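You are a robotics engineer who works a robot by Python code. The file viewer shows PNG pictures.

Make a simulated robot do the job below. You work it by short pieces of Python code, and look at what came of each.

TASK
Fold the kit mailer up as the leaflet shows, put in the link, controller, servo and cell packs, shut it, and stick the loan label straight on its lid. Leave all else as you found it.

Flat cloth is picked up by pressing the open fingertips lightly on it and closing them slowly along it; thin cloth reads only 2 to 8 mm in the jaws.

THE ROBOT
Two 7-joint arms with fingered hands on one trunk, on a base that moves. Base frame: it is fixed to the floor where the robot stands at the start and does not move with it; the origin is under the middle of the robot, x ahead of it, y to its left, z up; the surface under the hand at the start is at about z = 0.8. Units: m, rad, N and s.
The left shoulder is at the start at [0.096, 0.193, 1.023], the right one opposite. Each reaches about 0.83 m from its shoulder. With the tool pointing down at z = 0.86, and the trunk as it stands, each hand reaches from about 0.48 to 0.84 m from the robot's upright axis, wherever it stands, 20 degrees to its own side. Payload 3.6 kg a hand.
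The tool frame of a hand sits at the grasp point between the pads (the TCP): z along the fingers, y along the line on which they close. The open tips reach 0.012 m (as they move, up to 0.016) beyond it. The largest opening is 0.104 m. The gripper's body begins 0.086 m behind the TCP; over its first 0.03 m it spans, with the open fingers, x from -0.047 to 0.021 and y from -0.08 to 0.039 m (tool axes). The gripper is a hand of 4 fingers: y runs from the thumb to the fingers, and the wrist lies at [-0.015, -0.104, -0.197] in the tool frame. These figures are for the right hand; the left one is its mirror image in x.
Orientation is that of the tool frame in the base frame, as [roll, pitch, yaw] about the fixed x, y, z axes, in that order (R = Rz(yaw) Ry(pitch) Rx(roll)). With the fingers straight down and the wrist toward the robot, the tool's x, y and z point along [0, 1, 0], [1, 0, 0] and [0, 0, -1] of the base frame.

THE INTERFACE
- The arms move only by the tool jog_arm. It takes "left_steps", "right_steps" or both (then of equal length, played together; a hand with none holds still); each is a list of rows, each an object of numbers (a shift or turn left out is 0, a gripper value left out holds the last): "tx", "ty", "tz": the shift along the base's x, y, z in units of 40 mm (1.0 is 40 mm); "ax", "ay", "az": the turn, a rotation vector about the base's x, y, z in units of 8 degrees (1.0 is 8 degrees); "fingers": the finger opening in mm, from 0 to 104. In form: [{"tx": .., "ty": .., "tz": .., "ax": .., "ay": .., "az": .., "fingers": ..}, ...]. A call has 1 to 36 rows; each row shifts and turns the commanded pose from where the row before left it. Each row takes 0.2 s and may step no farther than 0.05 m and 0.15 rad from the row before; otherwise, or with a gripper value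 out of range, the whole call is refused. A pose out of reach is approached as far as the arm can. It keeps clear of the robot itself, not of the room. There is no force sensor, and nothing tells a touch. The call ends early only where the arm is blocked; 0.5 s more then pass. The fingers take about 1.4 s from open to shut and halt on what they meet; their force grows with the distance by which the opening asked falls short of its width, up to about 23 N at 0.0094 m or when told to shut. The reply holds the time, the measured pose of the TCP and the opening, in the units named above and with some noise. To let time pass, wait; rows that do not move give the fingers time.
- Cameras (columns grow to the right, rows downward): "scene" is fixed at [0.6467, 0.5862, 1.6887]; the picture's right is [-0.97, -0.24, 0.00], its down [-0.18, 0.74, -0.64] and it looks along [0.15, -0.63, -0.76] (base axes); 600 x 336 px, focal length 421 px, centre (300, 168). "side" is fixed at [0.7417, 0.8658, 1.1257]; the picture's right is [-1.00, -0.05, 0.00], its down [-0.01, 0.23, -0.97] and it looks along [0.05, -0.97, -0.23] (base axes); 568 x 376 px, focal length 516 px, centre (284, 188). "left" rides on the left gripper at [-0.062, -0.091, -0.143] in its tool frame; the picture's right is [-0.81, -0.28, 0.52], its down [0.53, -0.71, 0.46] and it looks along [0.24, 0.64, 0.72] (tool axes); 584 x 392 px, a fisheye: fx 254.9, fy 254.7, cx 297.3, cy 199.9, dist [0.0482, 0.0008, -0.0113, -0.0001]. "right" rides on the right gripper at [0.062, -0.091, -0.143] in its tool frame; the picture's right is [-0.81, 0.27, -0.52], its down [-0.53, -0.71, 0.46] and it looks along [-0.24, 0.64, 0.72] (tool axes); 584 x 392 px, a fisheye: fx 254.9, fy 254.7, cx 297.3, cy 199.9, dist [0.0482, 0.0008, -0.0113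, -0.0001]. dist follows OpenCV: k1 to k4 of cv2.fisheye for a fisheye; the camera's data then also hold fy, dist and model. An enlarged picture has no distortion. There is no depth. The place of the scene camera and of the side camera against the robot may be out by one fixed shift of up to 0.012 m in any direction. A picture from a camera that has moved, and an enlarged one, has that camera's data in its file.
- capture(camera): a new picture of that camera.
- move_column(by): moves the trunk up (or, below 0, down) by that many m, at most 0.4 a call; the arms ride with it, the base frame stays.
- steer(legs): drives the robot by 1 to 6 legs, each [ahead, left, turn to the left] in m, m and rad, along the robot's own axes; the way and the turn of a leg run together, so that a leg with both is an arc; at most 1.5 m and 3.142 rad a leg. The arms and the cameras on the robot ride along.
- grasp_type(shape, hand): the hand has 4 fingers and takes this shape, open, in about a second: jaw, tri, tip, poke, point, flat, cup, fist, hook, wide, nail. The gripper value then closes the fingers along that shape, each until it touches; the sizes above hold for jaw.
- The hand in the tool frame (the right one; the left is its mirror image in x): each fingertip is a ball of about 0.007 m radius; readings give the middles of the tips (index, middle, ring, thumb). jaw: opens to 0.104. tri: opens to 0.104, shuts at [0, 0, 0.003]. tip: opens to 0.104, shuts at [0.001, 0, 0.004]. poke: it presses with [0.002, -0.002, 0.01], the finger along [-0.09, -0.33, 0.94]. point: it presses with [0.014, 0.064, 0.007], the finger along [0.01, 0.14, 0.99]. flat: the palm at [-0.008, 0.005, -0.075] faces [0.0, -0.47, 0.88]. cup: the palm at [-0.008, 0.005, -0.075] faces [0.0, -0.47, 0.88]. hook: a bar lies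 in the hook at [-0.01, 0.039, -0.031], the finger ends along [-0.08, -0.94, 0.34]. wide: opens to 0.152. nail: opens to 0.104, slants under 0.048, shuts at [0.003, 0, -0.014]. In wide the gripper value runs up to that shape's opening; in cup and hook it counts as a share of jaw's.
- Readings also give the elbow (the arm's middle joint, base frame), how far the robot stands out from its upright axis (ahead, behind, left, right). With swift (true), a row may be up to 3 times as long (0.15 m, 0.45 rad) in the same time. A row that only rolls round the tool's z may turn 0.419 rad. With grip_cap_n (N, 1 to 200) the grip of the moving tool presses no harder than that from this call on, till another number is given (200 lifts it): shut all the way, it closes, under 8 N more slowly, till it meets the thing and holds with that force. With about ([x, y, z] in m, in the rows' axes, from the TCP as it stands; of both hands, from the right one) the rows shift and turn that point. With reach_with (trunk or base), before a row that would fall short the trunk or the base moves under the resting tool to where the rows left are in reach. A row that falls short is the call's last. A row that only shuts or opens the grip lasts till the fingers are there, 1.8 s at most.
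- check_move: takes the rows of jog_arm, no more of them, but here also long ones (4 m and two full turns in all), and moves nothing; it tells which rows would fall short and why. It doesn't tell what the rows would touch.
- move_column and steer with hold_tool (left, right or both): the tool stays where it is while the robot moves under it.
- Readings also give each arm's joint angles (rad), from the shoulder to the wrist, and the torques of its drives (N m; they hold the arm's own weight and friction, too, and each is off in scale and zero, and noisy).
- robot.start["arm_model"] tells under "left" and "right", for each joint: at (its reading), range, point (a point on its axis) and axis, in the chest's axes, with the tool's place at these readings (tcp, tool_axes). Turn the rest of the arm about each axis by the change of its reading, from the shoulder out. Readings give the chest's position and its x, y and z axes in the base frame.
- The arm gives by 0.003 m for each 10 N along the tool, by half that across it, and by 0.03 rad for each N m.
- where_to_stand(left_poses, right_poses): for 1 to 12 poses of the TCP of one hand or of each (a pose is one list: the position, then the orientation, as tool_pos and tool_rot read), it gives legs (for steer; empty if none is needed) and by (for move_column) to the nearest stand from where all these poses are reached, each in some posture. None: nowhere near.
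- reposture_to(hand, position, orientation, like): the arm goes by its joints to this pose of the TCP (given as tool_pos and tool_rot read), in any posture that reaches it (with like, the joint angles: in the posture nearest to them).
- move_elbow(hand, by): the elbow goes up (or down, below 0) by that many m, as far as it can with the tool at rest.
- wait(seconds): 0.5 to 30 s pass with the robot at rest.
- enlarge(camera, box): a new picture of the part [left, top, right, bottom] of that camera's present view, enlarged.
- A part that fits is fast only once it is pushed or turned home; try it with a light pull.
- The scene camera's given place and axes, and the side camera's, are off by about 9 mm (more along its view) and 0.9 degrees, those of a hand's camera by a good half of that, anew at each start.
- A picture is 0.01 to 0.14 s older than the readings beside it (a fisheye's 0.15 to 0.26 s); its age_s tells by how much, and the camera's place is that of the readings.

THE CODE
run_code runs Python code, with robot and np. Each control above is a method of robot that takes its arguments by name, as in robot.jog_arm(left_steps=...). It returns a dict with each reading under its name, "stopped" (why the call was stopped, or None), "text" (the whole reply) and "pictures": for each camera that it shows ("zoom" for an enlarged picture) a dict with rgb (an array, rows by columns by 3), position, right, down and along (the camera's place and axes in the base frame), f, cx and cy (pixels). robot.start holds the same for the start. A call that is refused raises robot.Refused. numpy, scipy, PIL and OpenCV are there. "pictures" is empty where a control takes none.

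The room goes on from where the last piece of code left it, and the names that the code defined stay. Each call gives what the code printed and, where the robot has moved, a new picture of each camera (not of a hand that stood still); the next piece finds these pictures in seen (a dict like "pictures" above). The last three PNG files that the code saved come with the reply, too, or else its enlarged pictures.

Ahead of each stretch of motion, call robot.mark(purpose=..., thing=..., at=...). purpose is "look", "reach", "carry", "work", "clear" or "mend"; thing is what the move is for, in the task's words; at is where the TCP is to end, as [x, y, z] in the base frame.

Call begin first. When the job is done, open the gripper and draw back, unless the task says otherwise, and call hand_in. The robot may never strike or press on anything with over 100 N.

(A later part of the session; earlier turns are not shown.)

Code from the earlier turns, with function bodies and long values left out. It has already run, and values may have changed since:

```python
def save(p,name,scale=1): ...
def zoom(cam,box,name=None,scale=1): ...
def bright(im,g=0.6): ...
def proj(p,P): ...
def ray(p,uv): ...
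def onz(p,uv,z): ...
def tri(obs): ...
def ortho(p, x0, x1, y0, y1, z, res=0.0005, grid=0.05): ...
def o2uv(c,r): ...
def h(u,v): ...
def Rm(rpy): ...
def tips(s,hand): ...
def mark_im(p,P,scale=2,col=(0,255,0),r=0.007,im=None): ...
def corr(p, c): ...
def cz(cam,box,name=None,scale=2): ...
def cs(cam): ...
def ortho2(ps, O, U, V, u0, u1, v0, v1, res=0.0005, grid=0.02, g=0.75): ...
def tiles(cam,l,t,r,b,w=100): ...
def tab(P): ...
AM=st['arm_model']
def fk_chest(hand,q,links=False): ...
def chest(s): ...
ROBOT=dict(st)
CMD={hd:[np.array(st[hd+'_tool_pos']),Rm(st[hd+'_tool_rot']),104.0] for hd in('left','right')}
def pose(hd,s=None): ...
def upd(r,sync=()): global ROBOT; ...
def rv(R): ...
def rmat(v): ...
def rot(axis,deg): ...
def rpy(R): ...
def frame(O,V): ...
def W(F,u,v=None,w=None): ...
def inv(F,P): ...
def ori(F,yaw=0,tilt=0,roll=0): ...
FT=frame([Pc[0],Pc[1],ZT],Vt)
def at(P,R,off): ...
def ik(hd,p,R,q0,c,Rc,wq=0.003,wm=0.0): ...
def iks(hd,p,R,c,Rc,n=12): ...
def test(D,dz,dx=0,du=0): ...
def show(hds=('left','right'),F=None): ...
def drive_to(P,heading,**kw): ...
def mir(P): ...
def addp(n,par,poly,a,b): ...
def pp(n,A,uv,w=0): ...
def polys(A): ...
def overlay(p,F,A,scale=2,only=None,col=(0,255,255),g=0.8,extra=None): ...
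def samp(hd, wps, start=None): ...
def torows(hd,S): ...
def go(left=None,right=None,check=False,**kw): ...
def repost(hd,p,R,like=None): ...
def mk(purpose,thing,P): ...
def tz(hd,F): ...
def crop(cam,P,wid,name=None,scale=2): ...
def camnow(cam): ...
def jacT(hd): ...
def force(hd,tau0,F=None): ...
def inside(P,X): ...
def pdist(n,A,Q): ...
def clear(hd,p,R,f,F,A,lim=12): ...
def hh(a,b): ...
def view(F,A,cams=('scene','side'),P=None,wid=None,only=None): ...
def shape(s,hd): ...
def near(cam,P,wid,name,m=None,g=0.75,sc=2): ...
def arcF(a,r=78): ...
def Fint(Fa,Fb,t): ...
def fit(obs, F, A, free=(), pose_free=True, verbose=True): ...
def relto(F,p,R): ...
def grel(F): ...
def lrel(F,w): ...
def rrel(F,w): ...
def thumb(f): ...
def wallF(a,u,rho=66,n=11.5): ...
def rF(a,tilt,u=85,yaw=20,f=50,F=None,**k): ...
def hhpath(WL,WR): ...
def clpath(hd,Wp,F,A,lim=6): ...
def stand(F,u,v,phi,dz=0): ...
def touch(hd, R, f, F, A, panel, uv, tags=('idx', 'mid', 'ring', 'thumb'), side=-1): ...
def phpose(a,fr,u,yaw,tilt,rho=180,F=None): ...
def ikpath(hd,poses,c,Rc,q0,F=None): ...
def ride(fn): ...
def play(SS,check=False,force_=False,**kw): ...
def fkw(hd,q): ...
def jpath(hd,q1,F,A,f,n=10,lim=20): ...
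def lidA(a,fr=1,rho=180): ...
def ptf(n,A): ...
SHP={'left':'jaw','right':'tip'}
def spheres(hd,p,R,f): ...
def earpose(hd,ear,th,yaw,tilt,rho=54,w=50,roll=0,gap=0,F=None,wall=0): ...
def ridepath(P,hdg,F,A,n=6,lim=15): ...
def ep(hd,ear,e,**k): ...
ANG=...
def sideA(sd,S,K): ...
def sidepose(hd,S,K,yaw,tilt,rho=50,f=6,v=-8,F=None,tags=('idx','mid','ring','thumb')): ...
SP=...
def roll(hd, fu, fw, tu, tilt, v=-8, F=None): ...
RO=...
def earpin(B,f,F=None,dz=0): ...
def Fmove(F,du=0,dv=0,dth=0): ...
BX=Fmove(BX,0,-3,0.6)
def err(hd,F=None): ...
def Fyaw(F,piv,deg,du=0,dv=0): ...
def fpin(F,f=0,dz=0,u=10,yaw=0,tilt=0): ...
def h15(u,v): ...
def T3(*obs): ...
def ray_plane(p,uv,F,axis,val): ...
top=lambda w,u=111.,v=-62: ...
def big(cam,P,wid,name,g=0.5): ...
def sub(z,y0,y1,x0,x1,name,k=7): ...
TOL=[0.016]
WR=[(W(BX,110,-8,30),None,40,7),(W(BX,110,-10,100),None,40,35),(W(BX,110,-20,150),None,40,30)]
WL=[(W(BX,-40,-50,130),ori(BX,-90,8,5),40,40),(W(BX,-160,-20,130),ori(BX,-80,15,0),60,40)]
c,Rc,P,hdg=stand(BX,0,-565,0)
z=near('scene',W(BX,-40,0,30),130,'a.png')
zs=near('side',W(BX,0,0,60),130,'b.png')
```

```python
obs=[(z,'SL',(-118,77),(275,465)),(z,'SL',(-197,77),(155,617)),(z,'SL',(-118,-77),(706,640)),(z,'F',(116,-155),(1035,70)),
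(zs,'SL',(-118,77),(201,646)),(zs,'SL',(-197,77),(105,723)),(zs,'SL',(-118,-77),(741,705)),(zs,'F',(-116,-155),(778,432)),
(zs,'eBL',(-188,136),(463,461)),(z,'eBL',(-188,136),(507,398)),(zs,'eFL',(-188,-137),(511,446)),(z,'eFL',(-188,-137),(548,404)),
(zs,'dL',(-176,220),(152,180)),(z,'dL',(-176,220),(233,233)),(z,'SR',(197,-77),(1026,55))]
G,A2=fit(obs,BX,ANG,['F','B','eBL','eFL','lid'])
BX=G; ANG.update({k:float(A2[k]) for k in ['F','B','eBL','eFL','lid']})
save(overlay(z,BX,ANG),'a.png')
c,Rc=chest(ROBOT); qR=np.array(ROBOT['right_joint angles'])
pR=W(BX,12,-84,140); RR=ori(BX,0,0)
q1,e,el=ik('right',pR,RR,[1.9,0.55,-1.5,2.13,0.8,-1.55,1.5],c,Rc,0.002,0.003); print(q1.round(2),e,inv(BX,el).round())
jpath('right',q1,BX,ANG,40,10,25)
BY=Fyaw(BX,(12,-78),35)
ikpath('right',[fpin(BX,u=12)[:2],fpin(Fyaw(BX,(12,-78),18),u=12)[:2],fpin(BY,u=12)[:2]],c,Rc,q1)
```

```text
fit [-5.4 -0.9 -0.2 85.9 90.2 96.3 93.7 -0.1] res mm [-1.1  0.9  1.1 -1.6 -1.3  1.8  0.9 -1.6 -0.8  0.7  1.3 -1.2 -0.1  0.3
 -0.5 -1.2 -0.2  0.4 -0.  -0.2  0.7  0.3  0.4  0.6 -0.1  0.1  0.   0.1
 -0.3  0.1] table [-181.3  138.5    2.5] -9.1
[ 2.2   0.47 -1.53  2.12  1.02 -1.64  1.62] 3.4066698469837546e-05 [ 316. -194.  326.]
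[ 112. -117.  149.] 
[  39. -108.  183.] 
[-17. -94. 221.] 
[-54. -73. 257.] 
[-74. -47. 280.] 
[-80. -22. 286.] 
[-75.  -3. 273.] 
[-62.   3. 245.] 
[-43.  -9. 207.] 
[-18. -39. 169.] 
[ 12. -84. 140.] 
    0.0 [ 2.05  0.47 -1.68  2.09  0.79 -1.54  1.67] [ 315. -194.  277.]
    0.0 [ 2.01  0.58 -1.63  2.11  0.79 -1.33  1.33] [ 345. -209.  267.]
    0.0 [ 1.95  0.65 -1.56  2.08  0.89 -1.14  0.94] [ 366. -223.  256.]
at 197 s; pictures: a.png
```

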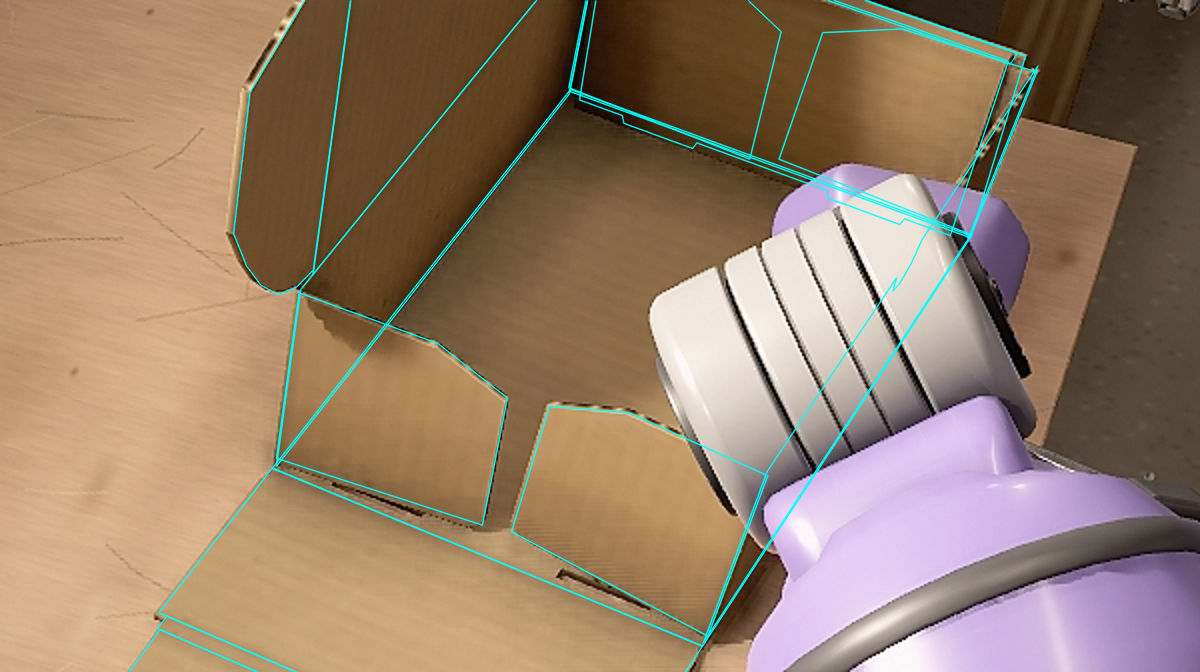

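```python
SHP['left']='jaw'
qL=np.array(ROBOT['left_joint angles']); VL=-14
for sp in SP:
    p,R,A=sidepose('left',*sp,v=VL,F=BY); print(sp,inv(BY,p).round(),clear('left',p,R,6,BY,A,8),'|',hh((p,R,6),fpin(BY,u=12)))
for ro in RO[::2]+[RO[-1]]:
    p,R,f=roll('left',*ro,v=VL,F=BY); print(ro,inv(BY,p).round(),round(f),hh((p,R,f),fpin(BY,u=12)),clear('left',p,R,f,BY,dict(ANG,SL=90,TL=90,IL=90),8))
p,R,A=sidepose('left',*SP[0],v=VL,F=BY)
stby=(W(BY,inv(BY,p)+[-55,-15,-10]),R,6)
q=ikpath('left',[CMD['left'][:2],(W(BX,-260,-170,90),ori(BX,-55,40,0)),stby[:2]]+[sidepose('left',*sp,v=VL,F=BY)[:2] for sp in SP]+[roll('left',*ro,v=VL,F=BY)[:2] for ro in RO[::3]+[RO[-1]]],c,Rc,qL)
print(inv(BX,stby[0]).round(),inv(FT,stby[0]).round())
SHP['left']='tip'
```

```text
(0, 0, 74, 60, 58) [-261.  -14.  -48.] idx-IL:-9 mid-IL:-8 ring-IL:-9 mid-table:-9 | idx/idx:260
(8, 18, 76, 59, 56) [-271.  -14.    0.] idx-IL:-2 mid-IL:-2 ring-IL:5 thumb-table:-1 | idx/idx:258
(20, 30, 79, 57, 54) [-256.  -14.   52.] idx-IL:3 mid-IL:3 | idx/idx:238
(35, 33, 82, 54, 52) [-228.  -14.   90.] idx-IL:2 mid-IL:1 ring-IL:7 | idx/idx:207
(52, 33, 85, 50, 50) [-193.  -14.  116.] idx-IL:0 mid-IL:1 ring-IL:6 | idx/palm:171
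(70, 33, 88, 45, 50) [-152.  -14.  133.] idx-IL:-0 mid-IL:0 ring-IL:4 | idx/palm:130
(88, 35, 90, 38, 50) [-106.  -14.  136.] idx-IL:0 mid-IL:-0 ring-IL:4 thumb-IL:7 | idx/palm:86
(91, 52, 90, 30, 50) [-83. -14. 127.] idx-IL:0 mid-IL:-0 ring-IL:4 thumb-IL:3 | idx/idx:63
(91, 70, 90, 20, 50) [-70. -14. 113.] idx-IL:0 mid-IL:-0 ring-IL:4 thumb-IL:0 | idx/idx:47
(91, 88, 90, 10, 50) [-62. -14.  99.] idx-IL:3 mid-IL:3 ring-IL:7 thumb-IL:-0 | idx/idx:30
(53, 94, 76, 2) [-65. -14.  97.] 8 idx/idx:26 
(57, 92, 108, -6) [-82. -14.  98.] 36 idx/idx:33 
(59, 91, 135, -4) [-97. -14.  97.] 61 idx/idx:44 
(59.5, 74, 134, 7) [-97. -14.  73.] 60 mid/idx:52 thumb-SL:5 thumb-TL:7
(68, 52, 132, 8) [-100.  -14.   51.] 50 mid/idx:57 thumb-SL:3
(84, 35, 131, 5) [-108.  -14.   36.] 32 mid/idx:65 thumb-eFL:8 thumb-SL:2
(93, 30, 131, 3) [-112.  -14.   32.] 23 mid/idx:70 thumb-eFL:8 ring-eBL:7 thumb-SL:2 ring-IL:8
    0.0 [ 1.29  1.1  -0.56  2.01  1.91 -1.2  -0.71] [-457. -366.  205.]
    0.0 [ 0.25  0.63  0.62  2.08  1.93 -1.26 -1.  ] [-381. -539.   67.]
    0.0 [ 0.11  0.15  0.71  1.67  2.13 -1.39 -1.75] [-251. -600.   21.]
    0.0 [ 0.16  0.14  0.59  1.75  2.07 -1.24 -1.71] [-245. -585.   14.]
    0.0 [ 0.12  0.21  0.62  1.9   2.08 -1.21 -1.55] [-267. -595.   23.]
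    0.0 [ 0.12  0.29  0.62  2.06  2.03 -1.14 -1.34] [-291. -590.   29.]
    0.0 [ 0.18  0.39  0.57  2.17  1.94 -1.07 -1.13] [-318. -569.   34.]
    0.0 [ 0.28  0.51  0.47  2.23  1.81 -1.02 -0.92] [-348. -534.   42.]
    0.0 [ 0.46  0.62  0.29  2.25  1.66 -0.99 -0.7 ] [-374. -485.   55.]
    0.0 [ 0.7   0.68  0.05  2.23  1.46 -1.02 -0.47] [-383. -425.   70.]
    0.0 [ 0.87  0.72 -0.14  2.2   1.32 -1.08 -0.31] [-388. -386.   88.]
    0.0 [ 1.07  0.75 -0.35  2.15  1.24 -1.18 -0.16] [-391. -349.  112.]
    0.0 [ 1.27  0.76 -0.56  2.09  1.2  -1.28 -0.06] [-389. -314.  140.]
    0.0 [ 1.45  0.78 -0.75  2.04  1.24 -1.34  0.02] [-391. -290.  173.]
    0.0 [ 1.61  0.85 -0.91  2.03  1.33 -1.4   0.07] [-403. -282.  209.]
    0.0 [ 1.41  1.02 -0.87  2.13  1.31 -1.03 -0.02] [-440. -337.  199.]
    0.0 [ 1.35  1.05 -0.9   2.12  1.27 -0.95 -0.05] [-444. -349.  193.]
    0.0 [ 1.38  1.04 -0.94  2.11  1.26 -1.01 -0.04] [-442. -344.  195.]
[-285. -226.  -58.] [-499.  -40.  -55.]
at 197 s; pictures: none, as the robot has not moved
```

```python
SHP['left']='jaw'
BY=Fyaw(BX,(12,-78),43,0,-10)
print(inv(FT,W(BY,[[-118,-77,0],[-283,-71,0],[-283,0,0],[-283,71,0],[118,-77,0],[118,77,0]])).round().tolist())
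VLs=[-34,-30,-25,-19,-14,-12,-12,-12,-12,-12]
def spl(F): return [sidepose('left',*sp,v=v,F=F)[:2] for sp,v in zip(SP,VLs)]
p,R=spl(BY)[0]
stby=(W(BY,inv(BY,p)+[-45,-15,-18]),R,6); und=(W(BY,inv(BY,p)+[0,0,-14]),R,6)
A0=dict(ANG,SL=0,TL=0,IL=0)
print('stby',clear('left',*stby,BY,A0,15),'| und',clear('left',*und,BY,A0,15))
for k in range(3): print(k,clear('left',*spl(BY)[k],6,BY,sideA('L',*SP[k][:2]),15))
WL=[(W(BX,-240,-190,80),ori(BX,-52,40,0),40,40),(stby[0]+[0,0,0.05],stby[1],10,40),(*stby,30)]
clpath('left',WL,BX,A0,20)
for t in np.linspace(0,1,6): print(clear('left',*stby,Fint(BX,BY,t),A0,20),end=' / ')
print(inv(BX,stby[0]).round()); go(left=WL,check=True)
q=ikpath('left',[CMD['left'][:2],WL[0][:2],stby[:2]]+spl(BY)[::3]+[roll('left',*ro,v=-12,F=BY)[:2] for ro in RO[::5]+[RO[-1]]],c,Rc,qL)
ikpath('right',[fpin(BX,u=12)[:2],fpin(BY,u=12)[:2]],c,Rc,q1)
SHP['left']='tip'
```

```text
[[-292.0, -22.0, 2.0], [-432.0, -109.0, 2.0], [-472.0, -50.0, 2.0], [-511.0, 9.0, 2.0], [-96.0, 110.0, 2.0], [-182.0, 237.0, 2.0]]
stby  | und idx-IL:-4 mid-IL:-7 ring-IL:-1
0 idx-IL:-9 mid-IL:-8 ring-IL:-9
1 idx-IL:-3 mid-IL:-2 ring-IL:5
2 idx-IL:3 mid-IL:3 ring-IL:9
 /  /  /  /  /  / [-241. -284.  -66.]
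11 rows: left hand would fall short: row 7, 8, 9, 10, 11 (row 7: joint 3, 5 at its end (1 is at the shoulder); short by 0.021 m and 0.087 rad; another posture of the arm reaches the last pose; with reach_with the robot looks for a place from which the rows are in reach)
    0.0 [ 1.29  1.1  -0.56  2.01  1.91 -1.2  -0.71] [-457. -366.  205.]
    0.1 [ 0.15  0.54  0.64  2.21  1.86 -1.21 -0.98] [-360. -570.   59.]
    0.0 [-0.12 -0.05  0.68  1.86  2.18 -1.29 -1.91] [-187. -666.   49.]
    0.0 [-0.11 -0.    0.55  1.95  2.15 -1.11 -1.86] [-199. -660.   45.]
    0.1 [-0.09  0.29  0.6   2.39  1.92 -0.89 -1.18] [-289. -645.   56.]
    0.1 [ 0.57  0.5   0.18  2.42  1.22 -1.14 -0.33] [-340. -455.   34.]
    0.0 [ 1.09  0.63 -0.37  2.24  1.   -1.47  0.07] [-360. -332.   96.]
    0.0 [ 1.32  0.74 -0.61  2.18  1.08 -1.47  0.2 ] [-384. -303.  145.]
    0.0 [ 1.28  0.93 -0.66  2.27  1.14 -1.3   0.22] [-425. -338.  169.]
    0.0 [ 1.14  1.02 -0.71  2.28  1.05 -1.09  0.19] [-441. -370.  166.]
    0.0 [ 1.18  1.03 -0.76  2.27  1.06 -1.1   0.2 ] [-442. -367.  172.]
    0.0 [ 2.05  0.47 -1.68  2.09  0.79 -1.54  1.67] [ 315. -194.  277.]
    0.0 [ 1.98  0.68 -1.58  2.09  0.96 -1.04  0.8 ] [ 374. -227.  263.]
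at 197 s; pictures: scene, side
```

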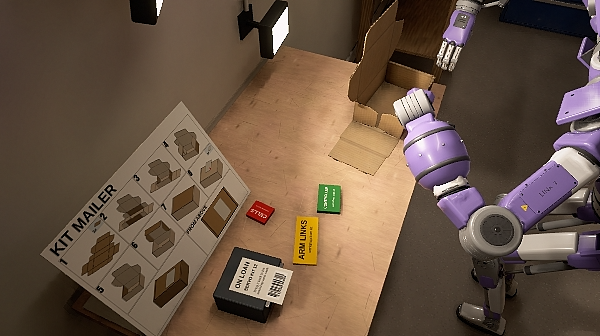

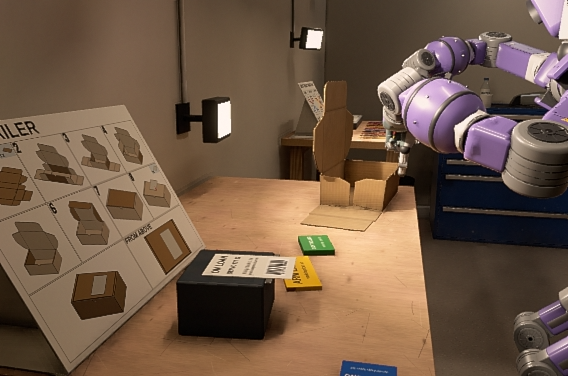

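```python
def chk(hd,wps):
    t=robot.check_move(**{hd+'_steps':torows(hd,[(w[0],w[1],CMD[hd][2]) for w in wps])})['text']
    return ' | '.join(l for l in t.split('\n') if 'fingertips' not in l)[:230]
SHP['left']='jaw'
def spl(F,y0=74,t0=60):
    out=[]
    for i,(sp,v) in enumerate(zip(SP,VLs)):
        S,K,yw,tl,rho=sp; k=max(0,1-S/70); yw2=yw+(y0-74)*k; tl2=tl+(t0-60)*k
        out.append(sidepose('left',S,K,yw2,tl2,rho,v=v,F=F)[:2])
    return out
for y0,t0 in[(74,60),(90,60),(100,60),(90,50),(100,50),(110,55)]:
    L=spl(BY,y0,t0); p,R=L[0]
    stby=(W(BY,inv(BY,p)+[-45,-10,-18]),R,6); und=(W(BY,inv(BY,p)+[0,0,-18]),R,6)
    wp=[(W(BX,-260,-180,80),ori(BX,-62,35,0)),stby,und]+L+[roll('left',*ro,v=-12,F=BY)[:2] for ro in RO]
    print(y0,t0,clear('left',*und,BY,A0,10),chk('left',wp))
SHP['left']='tip'
```

```text
74 60 idx-IL:0 mid-IL:-4 ring-IL:3 every row is in reach
90 60 idx-IL:1 mid-IL:-4 ring-IL:-0 every row is in reach
100 60 idx-IL:2 mid-IL:-4 ring-IL:-3 every row is in reach
90 50 idx-IL:-8 mid-IL:-10 ring-IL:-7 every row is in reach
100 50 idx-IL:-8 mid-IL:-10 ring-IL:-11 every row is in reach
110 55 idx-IL:-2 mid-IL:-8 ring-IL:-9 palm-IL:9 every row is in reach
at 197 s; pictures: scene, side
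```

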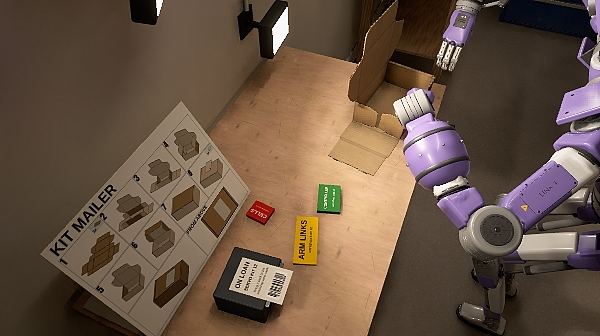

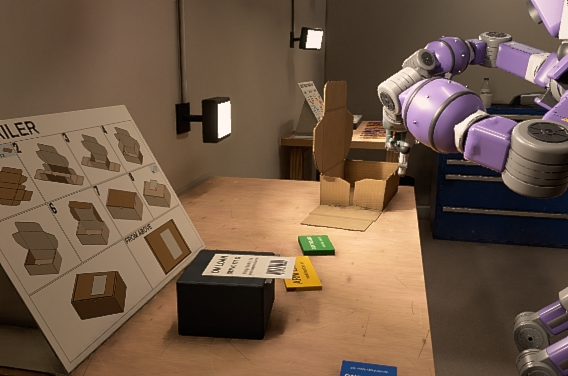

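```python
L=spl(BY,88,62); p,R=L[0]
stby=(W(BY,inv(BY,p)+[-45,-10,-22]),R,6); und=(W(BY,inv(BY,p)+[-4,0,-22]),R,6)
SHP['left']='jaw'
WL=[(W(BX,-260,-180,80),ori(BX,-62,35,0),50,40),(*stby,40)]
print(clear('left',*und,BY,A0,10)); clpath('left',WL,BX,A0,20)
print([hh(tuple(CMD['left']),(*fkw('right',qR+(q1-qR)*t),40)) for t in np.linspace(0,1,7)])
if go(left=WL,check=True):
    mk('reach','left side wall of the kit mailer',stby[0])
    shape('jaw','left')
    mk('reach','front wall of the kit mailer',pR)
    repost('right',pR,RR,q1)
    WR=[(W(BX,12,-81,100),RR,36,25),(W(BX,12,-80,50),RR,30,14)]
    clpath('right',WR,BX,ANG,4)
    mk('reach','front wall of the kit mailer',WR[-1][0])
    go(left=WL,right=WR)
    show(F=BX); print(tz('right',BX))
    z=near('scene',W(BX,-60,-40,30),170,'a.png')
```

```text
idx-IL:2 mid-IL:-4 ring-IL:1
['mid/mid:165', 'mid/idx:82', 'palm/idx:79', 'ring/thumb:89', 'ring/thumb:91', 'ring/thumb:84', 'idx/cam:95']
9 rows: left hand would fall short: row 6, 7, 8, 9 (row 6: joint 3, 5 at its end (1 is at the shoulder); short by 0.018 m and 0.052 rad; another posture of the arm reaches the last pose; with reach_with the robot looks for a place from which the rows are in reach)
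at 197 s; pictures: scene, side
```

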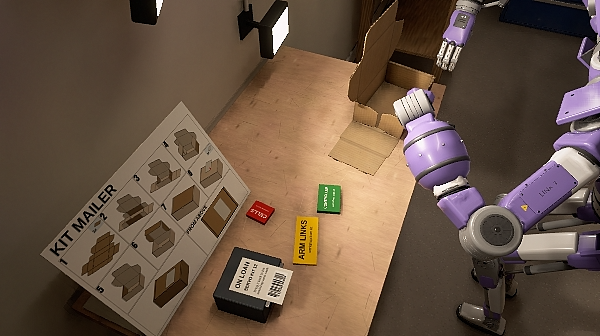

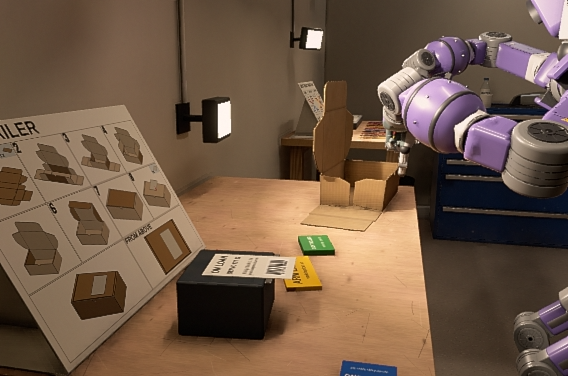

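```python
def chk2(hd,wps):
    S=samp(hd,wps); n=len(S); k=int(np.ceil(n/36))
    t=robot.check_move(**{hd+'_steps':torows(hd,(S[k-1::k]+([S[-1]] if n%k else []))[:36])})['text']
    return str(n)+' '+' | '.join(l for l in t.split('\n') if 'fingertips' not in l)[:150]
for y0,t0 in[(74,60),(88,62),(100,60),(115,60),(88,48),(105,48)]:
    L=spl(BY,y0,t0); p,R=L[0]
    sb=(W(BY,inv(BY,p)+[-45,-10,-22]),R,6,49,8.5); un=(W(BY,inv(BY,p)+[0,0,-22]),R,6,49,8.5)
    for nm,mid in[('a',[(W(BX,-260,-180,80),ori(BX,-62,35,0),6,49,8.5)]),('b',[(W(BX,-230,-210,40),ori(BX,-60,15,0),6,49,8.5),(W(BX,-230,-240,-50),ori(BX,-55,25,0),6,49,8.5)]),('c',[(W(BX,-200,-200,90),ori(BX,-35,30,0),6,49,8.5)])]:
        print(y0,t0,nm,chk2('left',mid+[sb,un]+[(*l,6,49,8.5) for l in L]))
```

```text
74 60 a 23 left hand would fall short: row 6, 7, 8, 9, 10 (row 6: joint 3, 5 at its end (1 is at the shoulder); short by 0.016 m and 0.052 rad; another posture o
74 60 b 25 left hand would fall short: row 6, 7, 8, 9, 10, 11, 12 (row 6: joint 3, 5 at its end (1 is at the shoulder); short by 0.007 m and 0.017 rad; another p
74 60 c 24 left hand would fall short: row 5, 6 (row 5: joint 4 at its end (1 is at the shoulder); short by 0.004 m and 0.035 rad; another posture of the arm rea
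88 62 a 22 left hand would fall short: row 6, 7, 8, 9 (row 6: joint 3, 5 at its end (1 is at the shoulder); short by 0.041 m and 0.122 rad; another posture of th
88 62 b 25 left hand would fall short: row 6, 7, 8, 9, 10, 11, 12 (row 6: joint 3, 5 at its end (1 is at the shoulder); short by 0.007 m and 0.017 rad; another p
88 62 c 24 left hand would fall short: row 5, 6 (row 5: joint 4 at its end (1 is at the shoulder); short by 0.004 m and 0.035 rad; another posture of the arm rea
100 60 a 22 left hand would fall short: row 6, 7, 8, 9 (row 6: joint 3, 5 at its end (1 is at the shoulder); short by 0.043 m and 0.105 rad; another posture of th
100 60 b 25 left hand would fall short: row 6, 7, 8, 9, 10, 11, 12 (row 6: joint 3, 5 at its end (1 is at the shoulder); short by 0.007 m and 0.017 rad; another p
100 60 c 25 left hand would fall short: row 5, 6 (row 5: joint 4 at its end (1 is at the shoulder); short by 0.004 m and 0.035 rad; another posture of the arm rea
115 60 a 24 left hand would fall short: row 6, 7, 8, 9 (row 6: joint 3, 5 at its end (1 is at the shoulder); short by 0.047 m and 0.122 rad; another posture of th
115 60 b 27 left hand would fall short: row 6, 7, 8, 9, 10, 11, 12, 18, 19, 20, 21 (row 6: joint 3, 5 at its end (1 is at the shoulder); short by 0.007 m and 0.01
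115 60 c 28 left hand would fall short: row 5, 6 (row 5: joint 4 at its end (1 is at the shoulder); short by 0.004 m and 0.035 rad; another posture of the arm rea
88 48 a 23 left hand would fall short: row 6, 7, 8, 9 (row 6: joint 3, 5 at its end (1 is at the shoulder); short by 0.018 m and 0.035 rad; another posture of th
88 48 b 24 left hand would fall short: row 6, 7, 8, 9, 10 (row 6: joint 3, 5 at its end (1 is at the shoulder); short by 0.007 m and 0.017 rad; another posture o
88 48 c 25 left hand would fall short: row 5, 6 (row 5: joint 4 at its end (1 is at the shoulder); short by 0.004 m and 0.035 rad; another posture of the arm rea
105 48 a 23 left hand would fall short: row 6, 7, 8, 9 (row 6: joint 3, 5 at its end (1 is at the shoulder); short by 0.024 m and 0.035 rad; another posture of th
105 48 b 24 left hand would fall short: row 6, 7, 8, 9, 10, 18 (row 6: joint 3, 5 at its end (1 is at the shoulder); short by 0.007 m and 0.017 rad; another postu
105 48 c 25 left hand would fall short: row 5, 6 (row 5: joint 4 at its end (1 is at the shoulder); short by 0.004 m and 0.035 rad; another posture of the arm rea
at 197 s; pictures: scene, side
```

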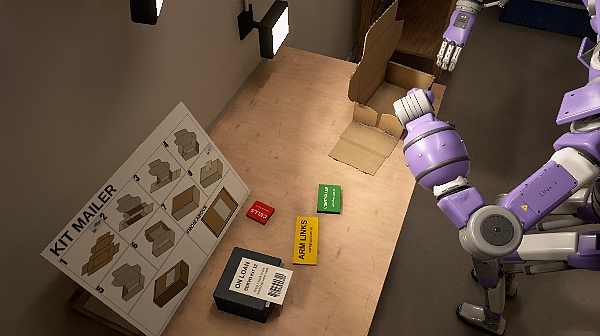

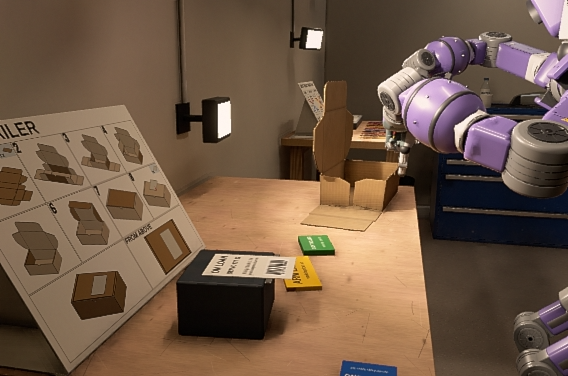

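```python
ROL=[(*roll('left',*ro,v=-12,F=BY),49,8.5) for ro in RO[::2]+[RO[-1]]]
for y0,t0 in[(74,60),(88,62),(100,60)]:
    L=spl(BY,y0,t0); p,R=L[0]
    sb=(W(BY,inv(BY,p)+[-45,-10,-22]),R,6,49,8.5); un=(W(BY,inv(BY,p)+[0,0,-22]),R,6,49,8.5)
    for nm,mid in[('c1',[(W(BX,-220,-170,70),ori(BX,-35,35,0),6,49,8.5)]),('c2',[(W(BX,-240,-170,70),ori(BX,-30,45,0),6,49,8.5)]),('c3',[(W(BX,-200,-180,60),ori(BX,-40,45,0),6,49,8.5)])]:
        print(y0,t0,nm,chk2('left',mid+[sb,un]+[(*l,6,49,8.5) for l in L]+ROL))
print(inv(FT,W(BX,[[-220,-170,70],[-240,-170,70],[-200,-180,60]])).round())
```

```text
74 60 c1 32 left hand would fall short: row 20, 21, 22, 23, 24, 25, 26 (row 20: joint 3, 5 at its end (1 is at the shoulder); short by 0.006 m and 0.052 rad; anot
74 60 c2 33 left hand would fall short: row 7, 8, 9, 10, 11, 12 (row 7: joint 3, 5 at its end (1 is at the shoulder); short by 0.006 m and 0.052 rad; another post
74 60 c3 32 left hand would fall short: row 6, 7, 8, 9, 10, 11 (row 6: joint 3, 5 at its end (1 is at the shoulder); short by 0.017 m and 0.14 rad; another postur
88 62 c1 32 left hand would fall short: row 20, 21, 22, 23, 24, 25, 26 (row 20: joint 3, 5 at its end (1 is at the shoulder); short by 0.006 m and 0.052 rad; anot
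88 62 c2 33 left hand would fall short: row 7, 8, 9, 10, 11, 12 (row 7: joint 3, 5 at its end (1 is at the shoulder); short by 0.006 m and 0.052 rad; another post
88 62 c3 32 left hand would fall short: row 6, 7, 8, 9, 10, 11 (row 6: joint 3, 5 at its end (1 is at the shoulder); short by 0.017 m and 0.14 rad; another postur
100 60 c1 32 left hand would fall short: row 20, 21, 22, 23, 24, 25, 26 (row 20: joint 3, 5 at its end (1 is at the shoulder); short by 0.006 m and 0.052 rad; anot
100 60 c2 33 left hand would fall short: row 7, 8, 9, 10, 11, 12, 16, 17, 18, 19 (row 7: joint 3, 5 at its end (1 is at the shoulder); short by 0.006 m and 0.052 r
100 60 c3 32 left hand would fall short: row 6, 7, 8, 9, 10, 11 (row 6: joint 3, 5 at its end (1 is at the shoulder); short by 0.017 m and 0.14 rad; another postur
[[-425.    5.   72.]
 [-445.    8.   72.]
 [-407.   -8.   62.]]
at 197 s; pictures: scene, side
```

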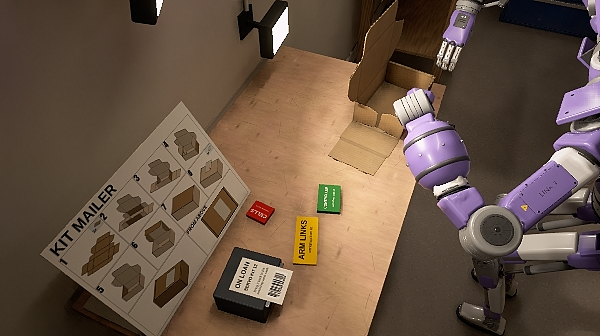

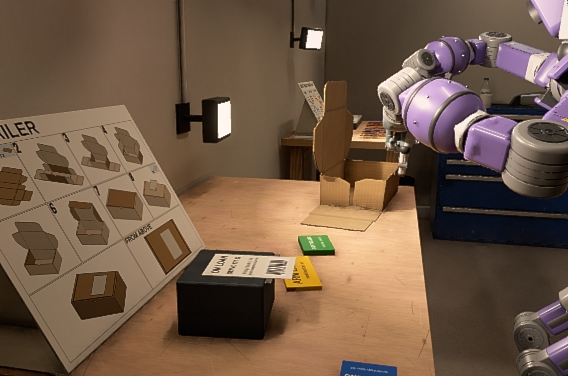

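```python
mL=AM['left']; ax7=np.array(mL['axis'][6]); print('q7 axis in tool',(np.array(mL['tool_axes'])@ax7).round(2))
def sh(wps,du,dv,dz): 
    o=BX['M']@np.array([-du,-dv,-dz])/1000; return [(w[0]+o,)+tuple(w[1:]) for w in wps]
for du,dv,dz in[(0,-100,0),(0,-100,-100),(0,-100,-180),(0,0,-100),(-80,-100,-100),(60,-100,-100)]:
  for y0,t0 in[(74,55),(90,55)]:
    L=spl(BY,y0,t0); p,R=L[0]
    sb=(W(BY,inv(BY,p)+[-45,-10,-22]),R,6,49,8.5); un=(W(BY,inv(BY,p)+[0,0,-22]),R,6,49,8.5)
    mid=[(W(BX,-220,-200,70),ori(BX,-45,30,0),6,49,8.5)]
    print((du,dv,dz),y0,t0,chk2('left',sh(mid+[sb,un]+[(*l,6,49,8.5) for l in L]+ROL,du,dv,dz)))
```

```text
q7 axis in tool [-0.  -0.6 -0.8]
(0, -100, 0) 74 55 31 every row is in reach
(0, -100, 0) 90 55 31 every row is in reach
(0, -100, -100) 74 55 31 left hand would fall short: row 8, 9, 10 (row 8: joint 3, 5 at its end (1 is at the shoulder); short by 0.028 m and 0.087 rad; another posture of the 
(0, -100, -100) 90 55 31 left hand would fall short: row 8, 9, 10 (row 8: joint 3, 5 at its end (1 is at the shoulder); short by 0.029 m and 0.087 rad; another posture of the 
(0, -100, -180) 74 55 31 left hand would fall short: row 10 (row 10: joint 3, 5 at its end (1 is at the shoulder); short by 0.047 m and 0.0 rad; another posture of the arm rea
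(0, -100, -180) 90 55 31 left hand would fall short: row 10 (row 10: joint 3, 5 at its end (1 is at the shoulder); short by 0.044 m and 0.0 rad; another posture of the arm rea
(0, 0, -100) 74 55 31 left hand would fall short: row 6, 7, 8, 11 (row 6: joint 4 at its end (1 is at the shoulder); short by 0.041 m and 0.122 rad; another posture of the 
(0, 0, -100) 90 55 31 left hand would fall short: row 9, 10, 16, 17, 18, 19, 20, 22 (row 9: joint 2, 3 at its end (1 is at the shoulder); short by 0.01 m and 0.017 rad; ano
(-80, -100, -100) 74 55 31 every row is in reach
(-80, -100, -100) 90 55 31 every row is in reach
(60, -100, -100) 74 55 31 left hand would fall short: row 9, 10 (row 9: joint 3, 5 at its end (1 is at the shoulder); short by 0.04 m and 0.122 rad; another posture of the arm 
(60, -100, -100) 90 55 31 left hand would fall short: row 8, 9, 10 (row 8: joint 3, 5 at its end (1 is at the shoulder); short by 0.009 m and 0.017 rad; another posture of the
at 197 s; pictures: scene, side
```

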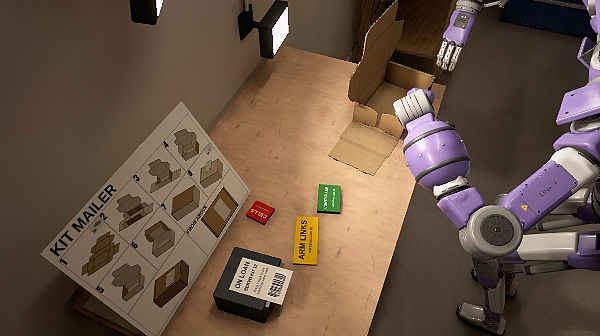

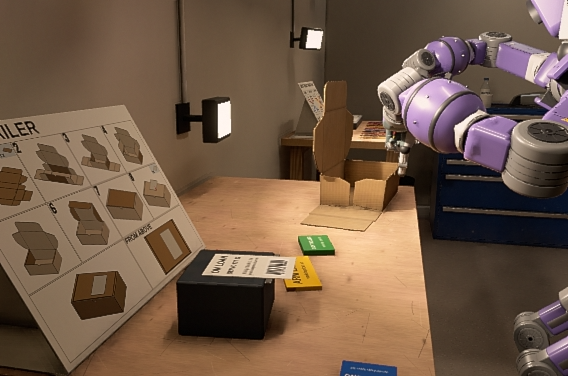

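```python
for du,dv,dz in[(-60,-90,0),(-100,-90,0),(-60,-60,0),(-30,-120,0),(-100,-40,0)]:
  out=[]
  for y0,t0 in[(62,60),(74,60),(86,60)]:
    L=spl(BY,y0,t0); p,R=L[0]
    sb=(W(BY,inv(BY,p)+[-45,-10,-22]),R,6,49,8.5); un=(W(BY,inv(BY,p)+[0,0,-22]),R,6,49,8.5)
    for mid in([(W(BX,-220,-200,70),ori(BX,-45,30,0),6,49,8.5)],[(W(BX,-230,-220,60),ori(BX,-30,30,0),6,49,8.5)]):
        out.append(chk2('left',sh(mid+[sb,un]+[(*l,6,49,8.5) for l in L]+ROL,du,dv,dz))[3:60].replace('left hand would fall short','X').replace('every row is in reach','ok'))
  c2,Rc2,P,hdg=stand(BX,du,-570+dv,0); print((du,dv,dz),out)
  ikpath('right',[fpin(BX,u=12)[:2],fpin(BY,u=12)[:2]],c2,Rc2,q1)
```

```text
(-60, -90, 0) ['ok', 'ok', 'ok', 'ok', 'ok', 'ok']
    0.0 [ 2.02  0.61 -1.58  1.84  0.83 -1.33  1.32] [ 288. -307.  265.]
    0.0 [ 1.91  0.74 -1.42  1.76  1.22 -0.97  0.31] [ 322. -333.  245.]
(-100, -90, 0) ['ok', 'ok', 'ok', 'ok', 'ok', 'ok']
    0.0 [ 2.    0.73 -1.56  1.87  0.84 -1.29  1.26] [ 278. -327.  264.]
    0.0 [ 1.88  0.84 -1.39  1.77  1.28 -0.96  0.2 ] [ 305. -353.  245.]
(-60, -60, 0) ['ok', 'X: row 7, 26 (row 7: joint 4 at ', 'ok', 'X: row 7 (row 7: joint 4 at its ', 'ok', 'X: row 7, 25 (row 7: joint 4 at ']
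    0.0 [ 2.02  0.65 -1.59  1.96  0.81 -1.38  1.4 ] [ 298. -283.  266.]
    0.0 [ 1.92  0.8  -1.45  1.9   1.17 -0.97  0.41] [ 336. -314.  250.]
(-30, -120, 0) ['ok', 'ok', 'ok', 'ok', 'ok', 'ok']
    0.0 [ 2.02  0.48 -1.57  1.66  0.84 -1.3   1.28] [ 282. -319.  264.]
    0.0 [ 1.91  0.61 -1.4   1.6   1.22 -0.98  0.27] [ 316. -340.  241.]
(-100, -40, 0) ['X: row 17, 18 (row 17: joint 4 a', 'X: row 5, 6, 7 (row 5: joint 4 a', 'ok', 'X: row 5, 6, 7 (row 5: joint 4 a', 'ok', 'X: row 5, 6, 7 (row 5: joint 4 a']
    0.0 [ 2.    0.8  -1.58  2.08  0.8  -1.36  1.37] [ 295. -290.  265.]
    0.0 [ 1.9   0.94 -1.44  1.99  1.2  -0.95  0.36] [ 328. -325.  253.]
at 197 s; pictures: scene, side
```

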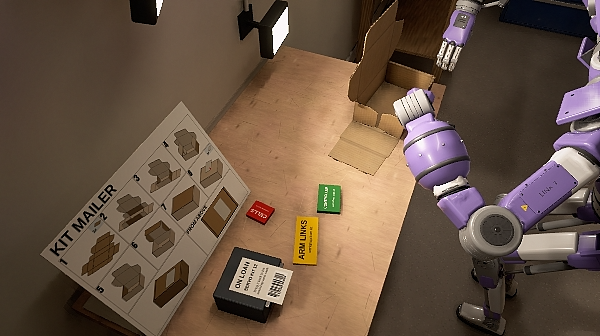

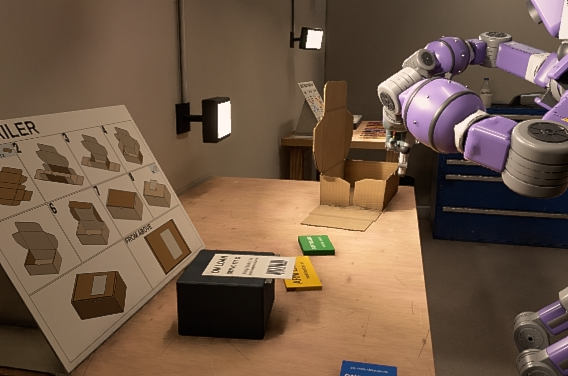

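```python
c2,Rc2,P,hdg=stand(BX,-75,-662,0)
mk('reach','left side wall of the kit mailer',W(BX,-230,-212,127))
ride(lambda:drive_to(P,hdg))
show(F=BX); c,Rc=chest(ROBOT); qR=np.array(ROBOT['right_joint angles'])
pR=W(BX,12,-90,135)
q1,e,el=ik('right',pR,RR,[2.0,0.6,-1.5,1.85,0.85,-1.4,1.3],c,Rc,0.002,0.003); print(q1.round(2),e,inv(BX,el).round())
jpath('right',q1,BX,ANG,40,8,25)
print([hh(tuple(CMD['left']),(*fkw('right',qR+(q1-qR)*t),40)) for t in np.linspace(0,1,7)])
L=spl(BY,74,60); p,R=L[0]
stby=(W(BY,inv(BY,p)+[-45,-10,-22]),R,6); und=(W(BY,inv(BY,p)+[-4,0,-22]),R,6)
WL=[(W(BX,-235,-250,50),ori(BX,-38,32,0),50,40),(*stby,40)]
clpath('left',WL,BX,A0,20)
print(chk2('left',WL+[(*und,49,8.5)]+[(*l,6,49,8.5) for l in L]+ROL))
```

```text
left pos [-234.7 -218.1  128.1] err [ 0.9 -0.1 -2.7] rerr [ 0.4 -0.1 -0.1] grip 0.0611 q [ 1.27  1.1  -0.55  2.02  1.91 -1.19 -0.72] elb [-536. -464.  202.]
right pos [  31.6 -213.3  148.6] err [-1.4 -0.1 -3.3] rerr [-0.3  0.5 -0.2] grip 0.0396 q [ 2.63  0.91 -2.06  1.94 -0.84  0.9   2.28] elb [ 349. -385.  392.]
[ 2.12  0.66 -1.45  1.89  0.98 -1.46  1.24] 1.5157103197494957e-05 [ 288. -316.  301.]
[  32. -214.  147.] 
[ -44. -189.  190.] 
[ -91. -152.  240.] 
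[-109. -106.  279.] 
[-100.  -59.  293.] 
[-76. -25. 277.] 
[-45. -15. 235.] 
[-15. -37. 182.] 
[ 12. -90. 135.] 
['mid/mid:166', 'mid/idx:99', 'ring/idx:121', 'ring/thumb:167', 'mid/cam:185', 'mid/cam:169', 'mid/cam:150']
32 every row is in reach
at 198 s; pictures: scene, right, left, side
```

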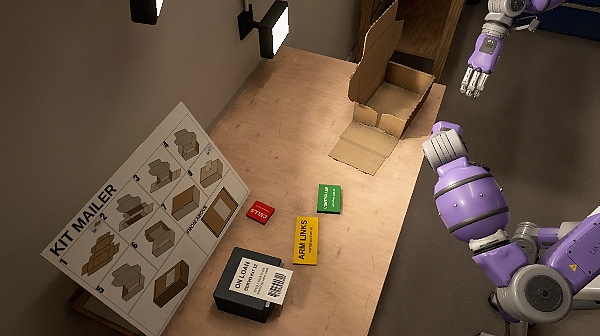

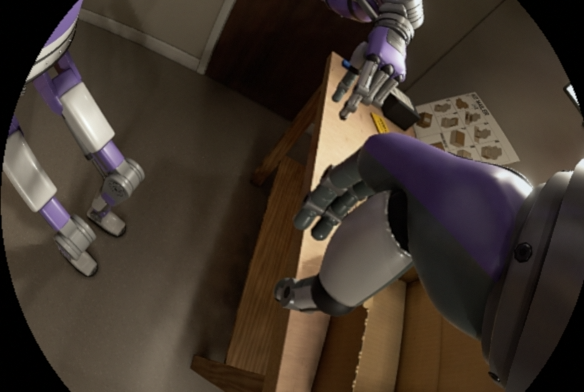

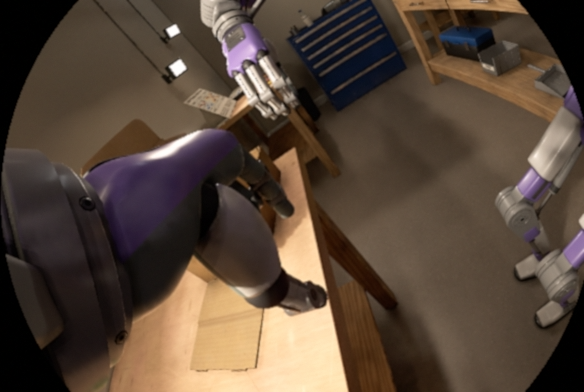

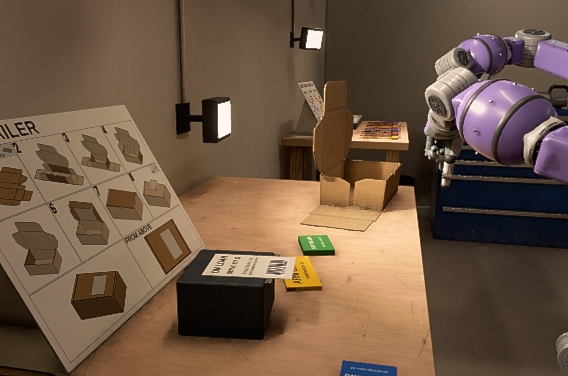

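```python
mk('reach','front wall of the kit mailer',pR)
repost('right',pR,RR,q1)
mk('reach','left side wall of the kit mailer',stby[0])
shape('jaw','left'); SHP['left']='jaw'
WR=[(W(BX,12,-83,100),RR,36,25),(W(BX,12,-81,50),RR,30,14)]
clpath('right',WR,BX,ANG,4)
mk('reach','front wall of the kit mailer',WR[-1][0])
go(left=WL,right=WR)
show(F=BX); print(tz('right',BX))
z=near('scene',W(BX,-60,-40,30),170,'a.png'); save(overlay(z,BX,ANG),'a.png')
print(chk2('left',[(*und,49,8.5)]+[(*l,6,49,8.5) for l in L]+ROL))
```

```text
left pos [-243.  -280.1  -73.7] err [ 1.1  0.3 -4. ] rerr [0.5 0.2 0.4] grip 0.011 q [-0.06  0.55 -0.1   1.88 -0.1   0.58  0.46] elb [-425. -716.   69.]
right pos [ 11.  -80.6  49.5] err [-1.   0.4 -0.5] rerr [0.2 0.2 0.1] grip 0.0288 q [ 1.91  0.64 -1.46  1.84  0.78 -1.36  1.25] elb [ 283. -320.  245.]
[[   4.9  -58.1   45.7]
 [  22.2  -57.8   45.6]
 [  38.8  -58.1   49.2]
 [  10.3 -103.4   46.5]]
22 every row is in reach
at 205 s; pictures: scene, right, left, side, a.png
```

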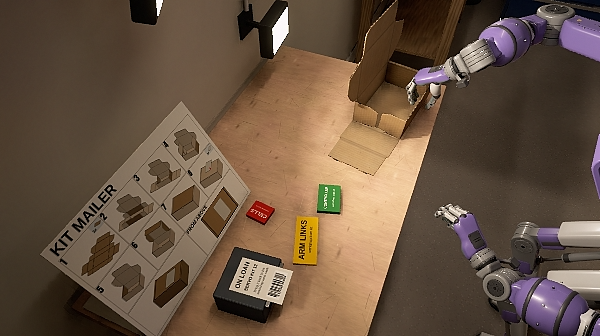

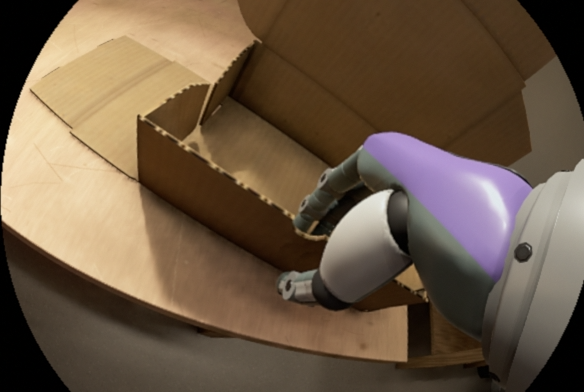

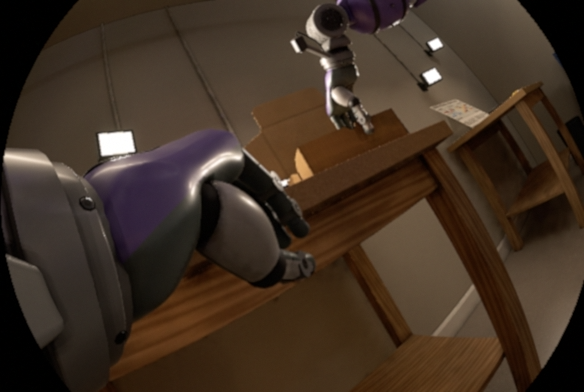

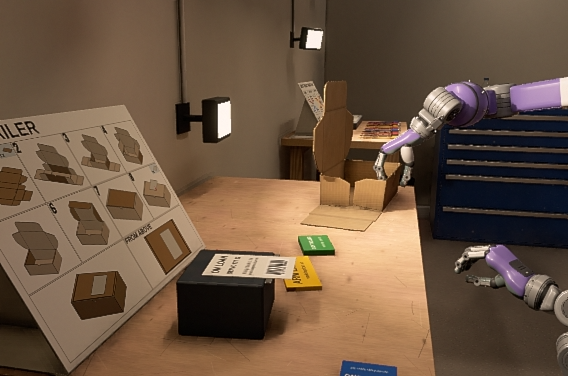

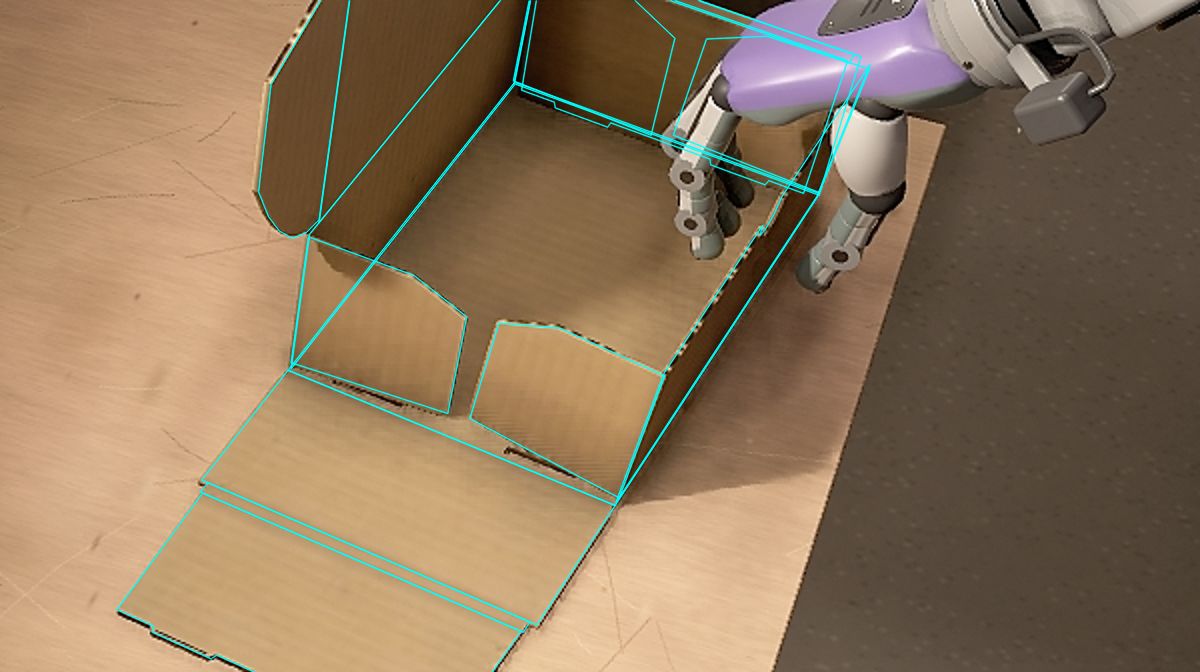

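```python
def fpin(F,f=0,dz=0,u=12,yaw=0,tilt=0,v=-81): return (W(F,u,v,50+dz),ori(F,yaw,tilt),f)
mk('work','kit mailer',fpin(BY)[0])
WR=[(None,None,0)]+[(*fpin(Fyaw(BX,(12,-78),43*t,0,-10*t),dz=1),20,5.5) for t in np.linspace(0.125,1,8)]
go(right=WR)
show(F=BY); print(tz('right',BY))
z=near('scene',W(BY,-80,-20,30),190,'a.png'); save(overlay(z,BY,ANG),'a.png')
zs=near('side',W(BY,-80,0,40),190,'b.png'); save(overlay(zs,BY,ANG),'b.png')
```

```text
left pos [-305.9  -44.8  -73.6] err [ 0.6 -0.8 -3.9] rerr [0.1 0.1 0.1] grip 0.0072 q [-0.06  0.55 -0.11  1.88 -0.1   0.58  0.46] elb [-738. -239.   70.]
right pos [ 12.7 -81.3  50.7] err [ 0.7 -0.3 -0.3] rerr [ 0.2 -0.1  0.1] grip 0.0001 q [ 1.94  0.78 -1.48  1.76  1.25 -0.91  0.28] elb [  61. -476.  259.]
[[  5.3 -76.7  45.9]
 [ 22.7 -78.8  47.4]
 [ 40.  -81.9  50.4]
 [ 10.6 -89.1  48. ]]
at 208 s; pictures: scene, right, left, side, a.png, b.png
```

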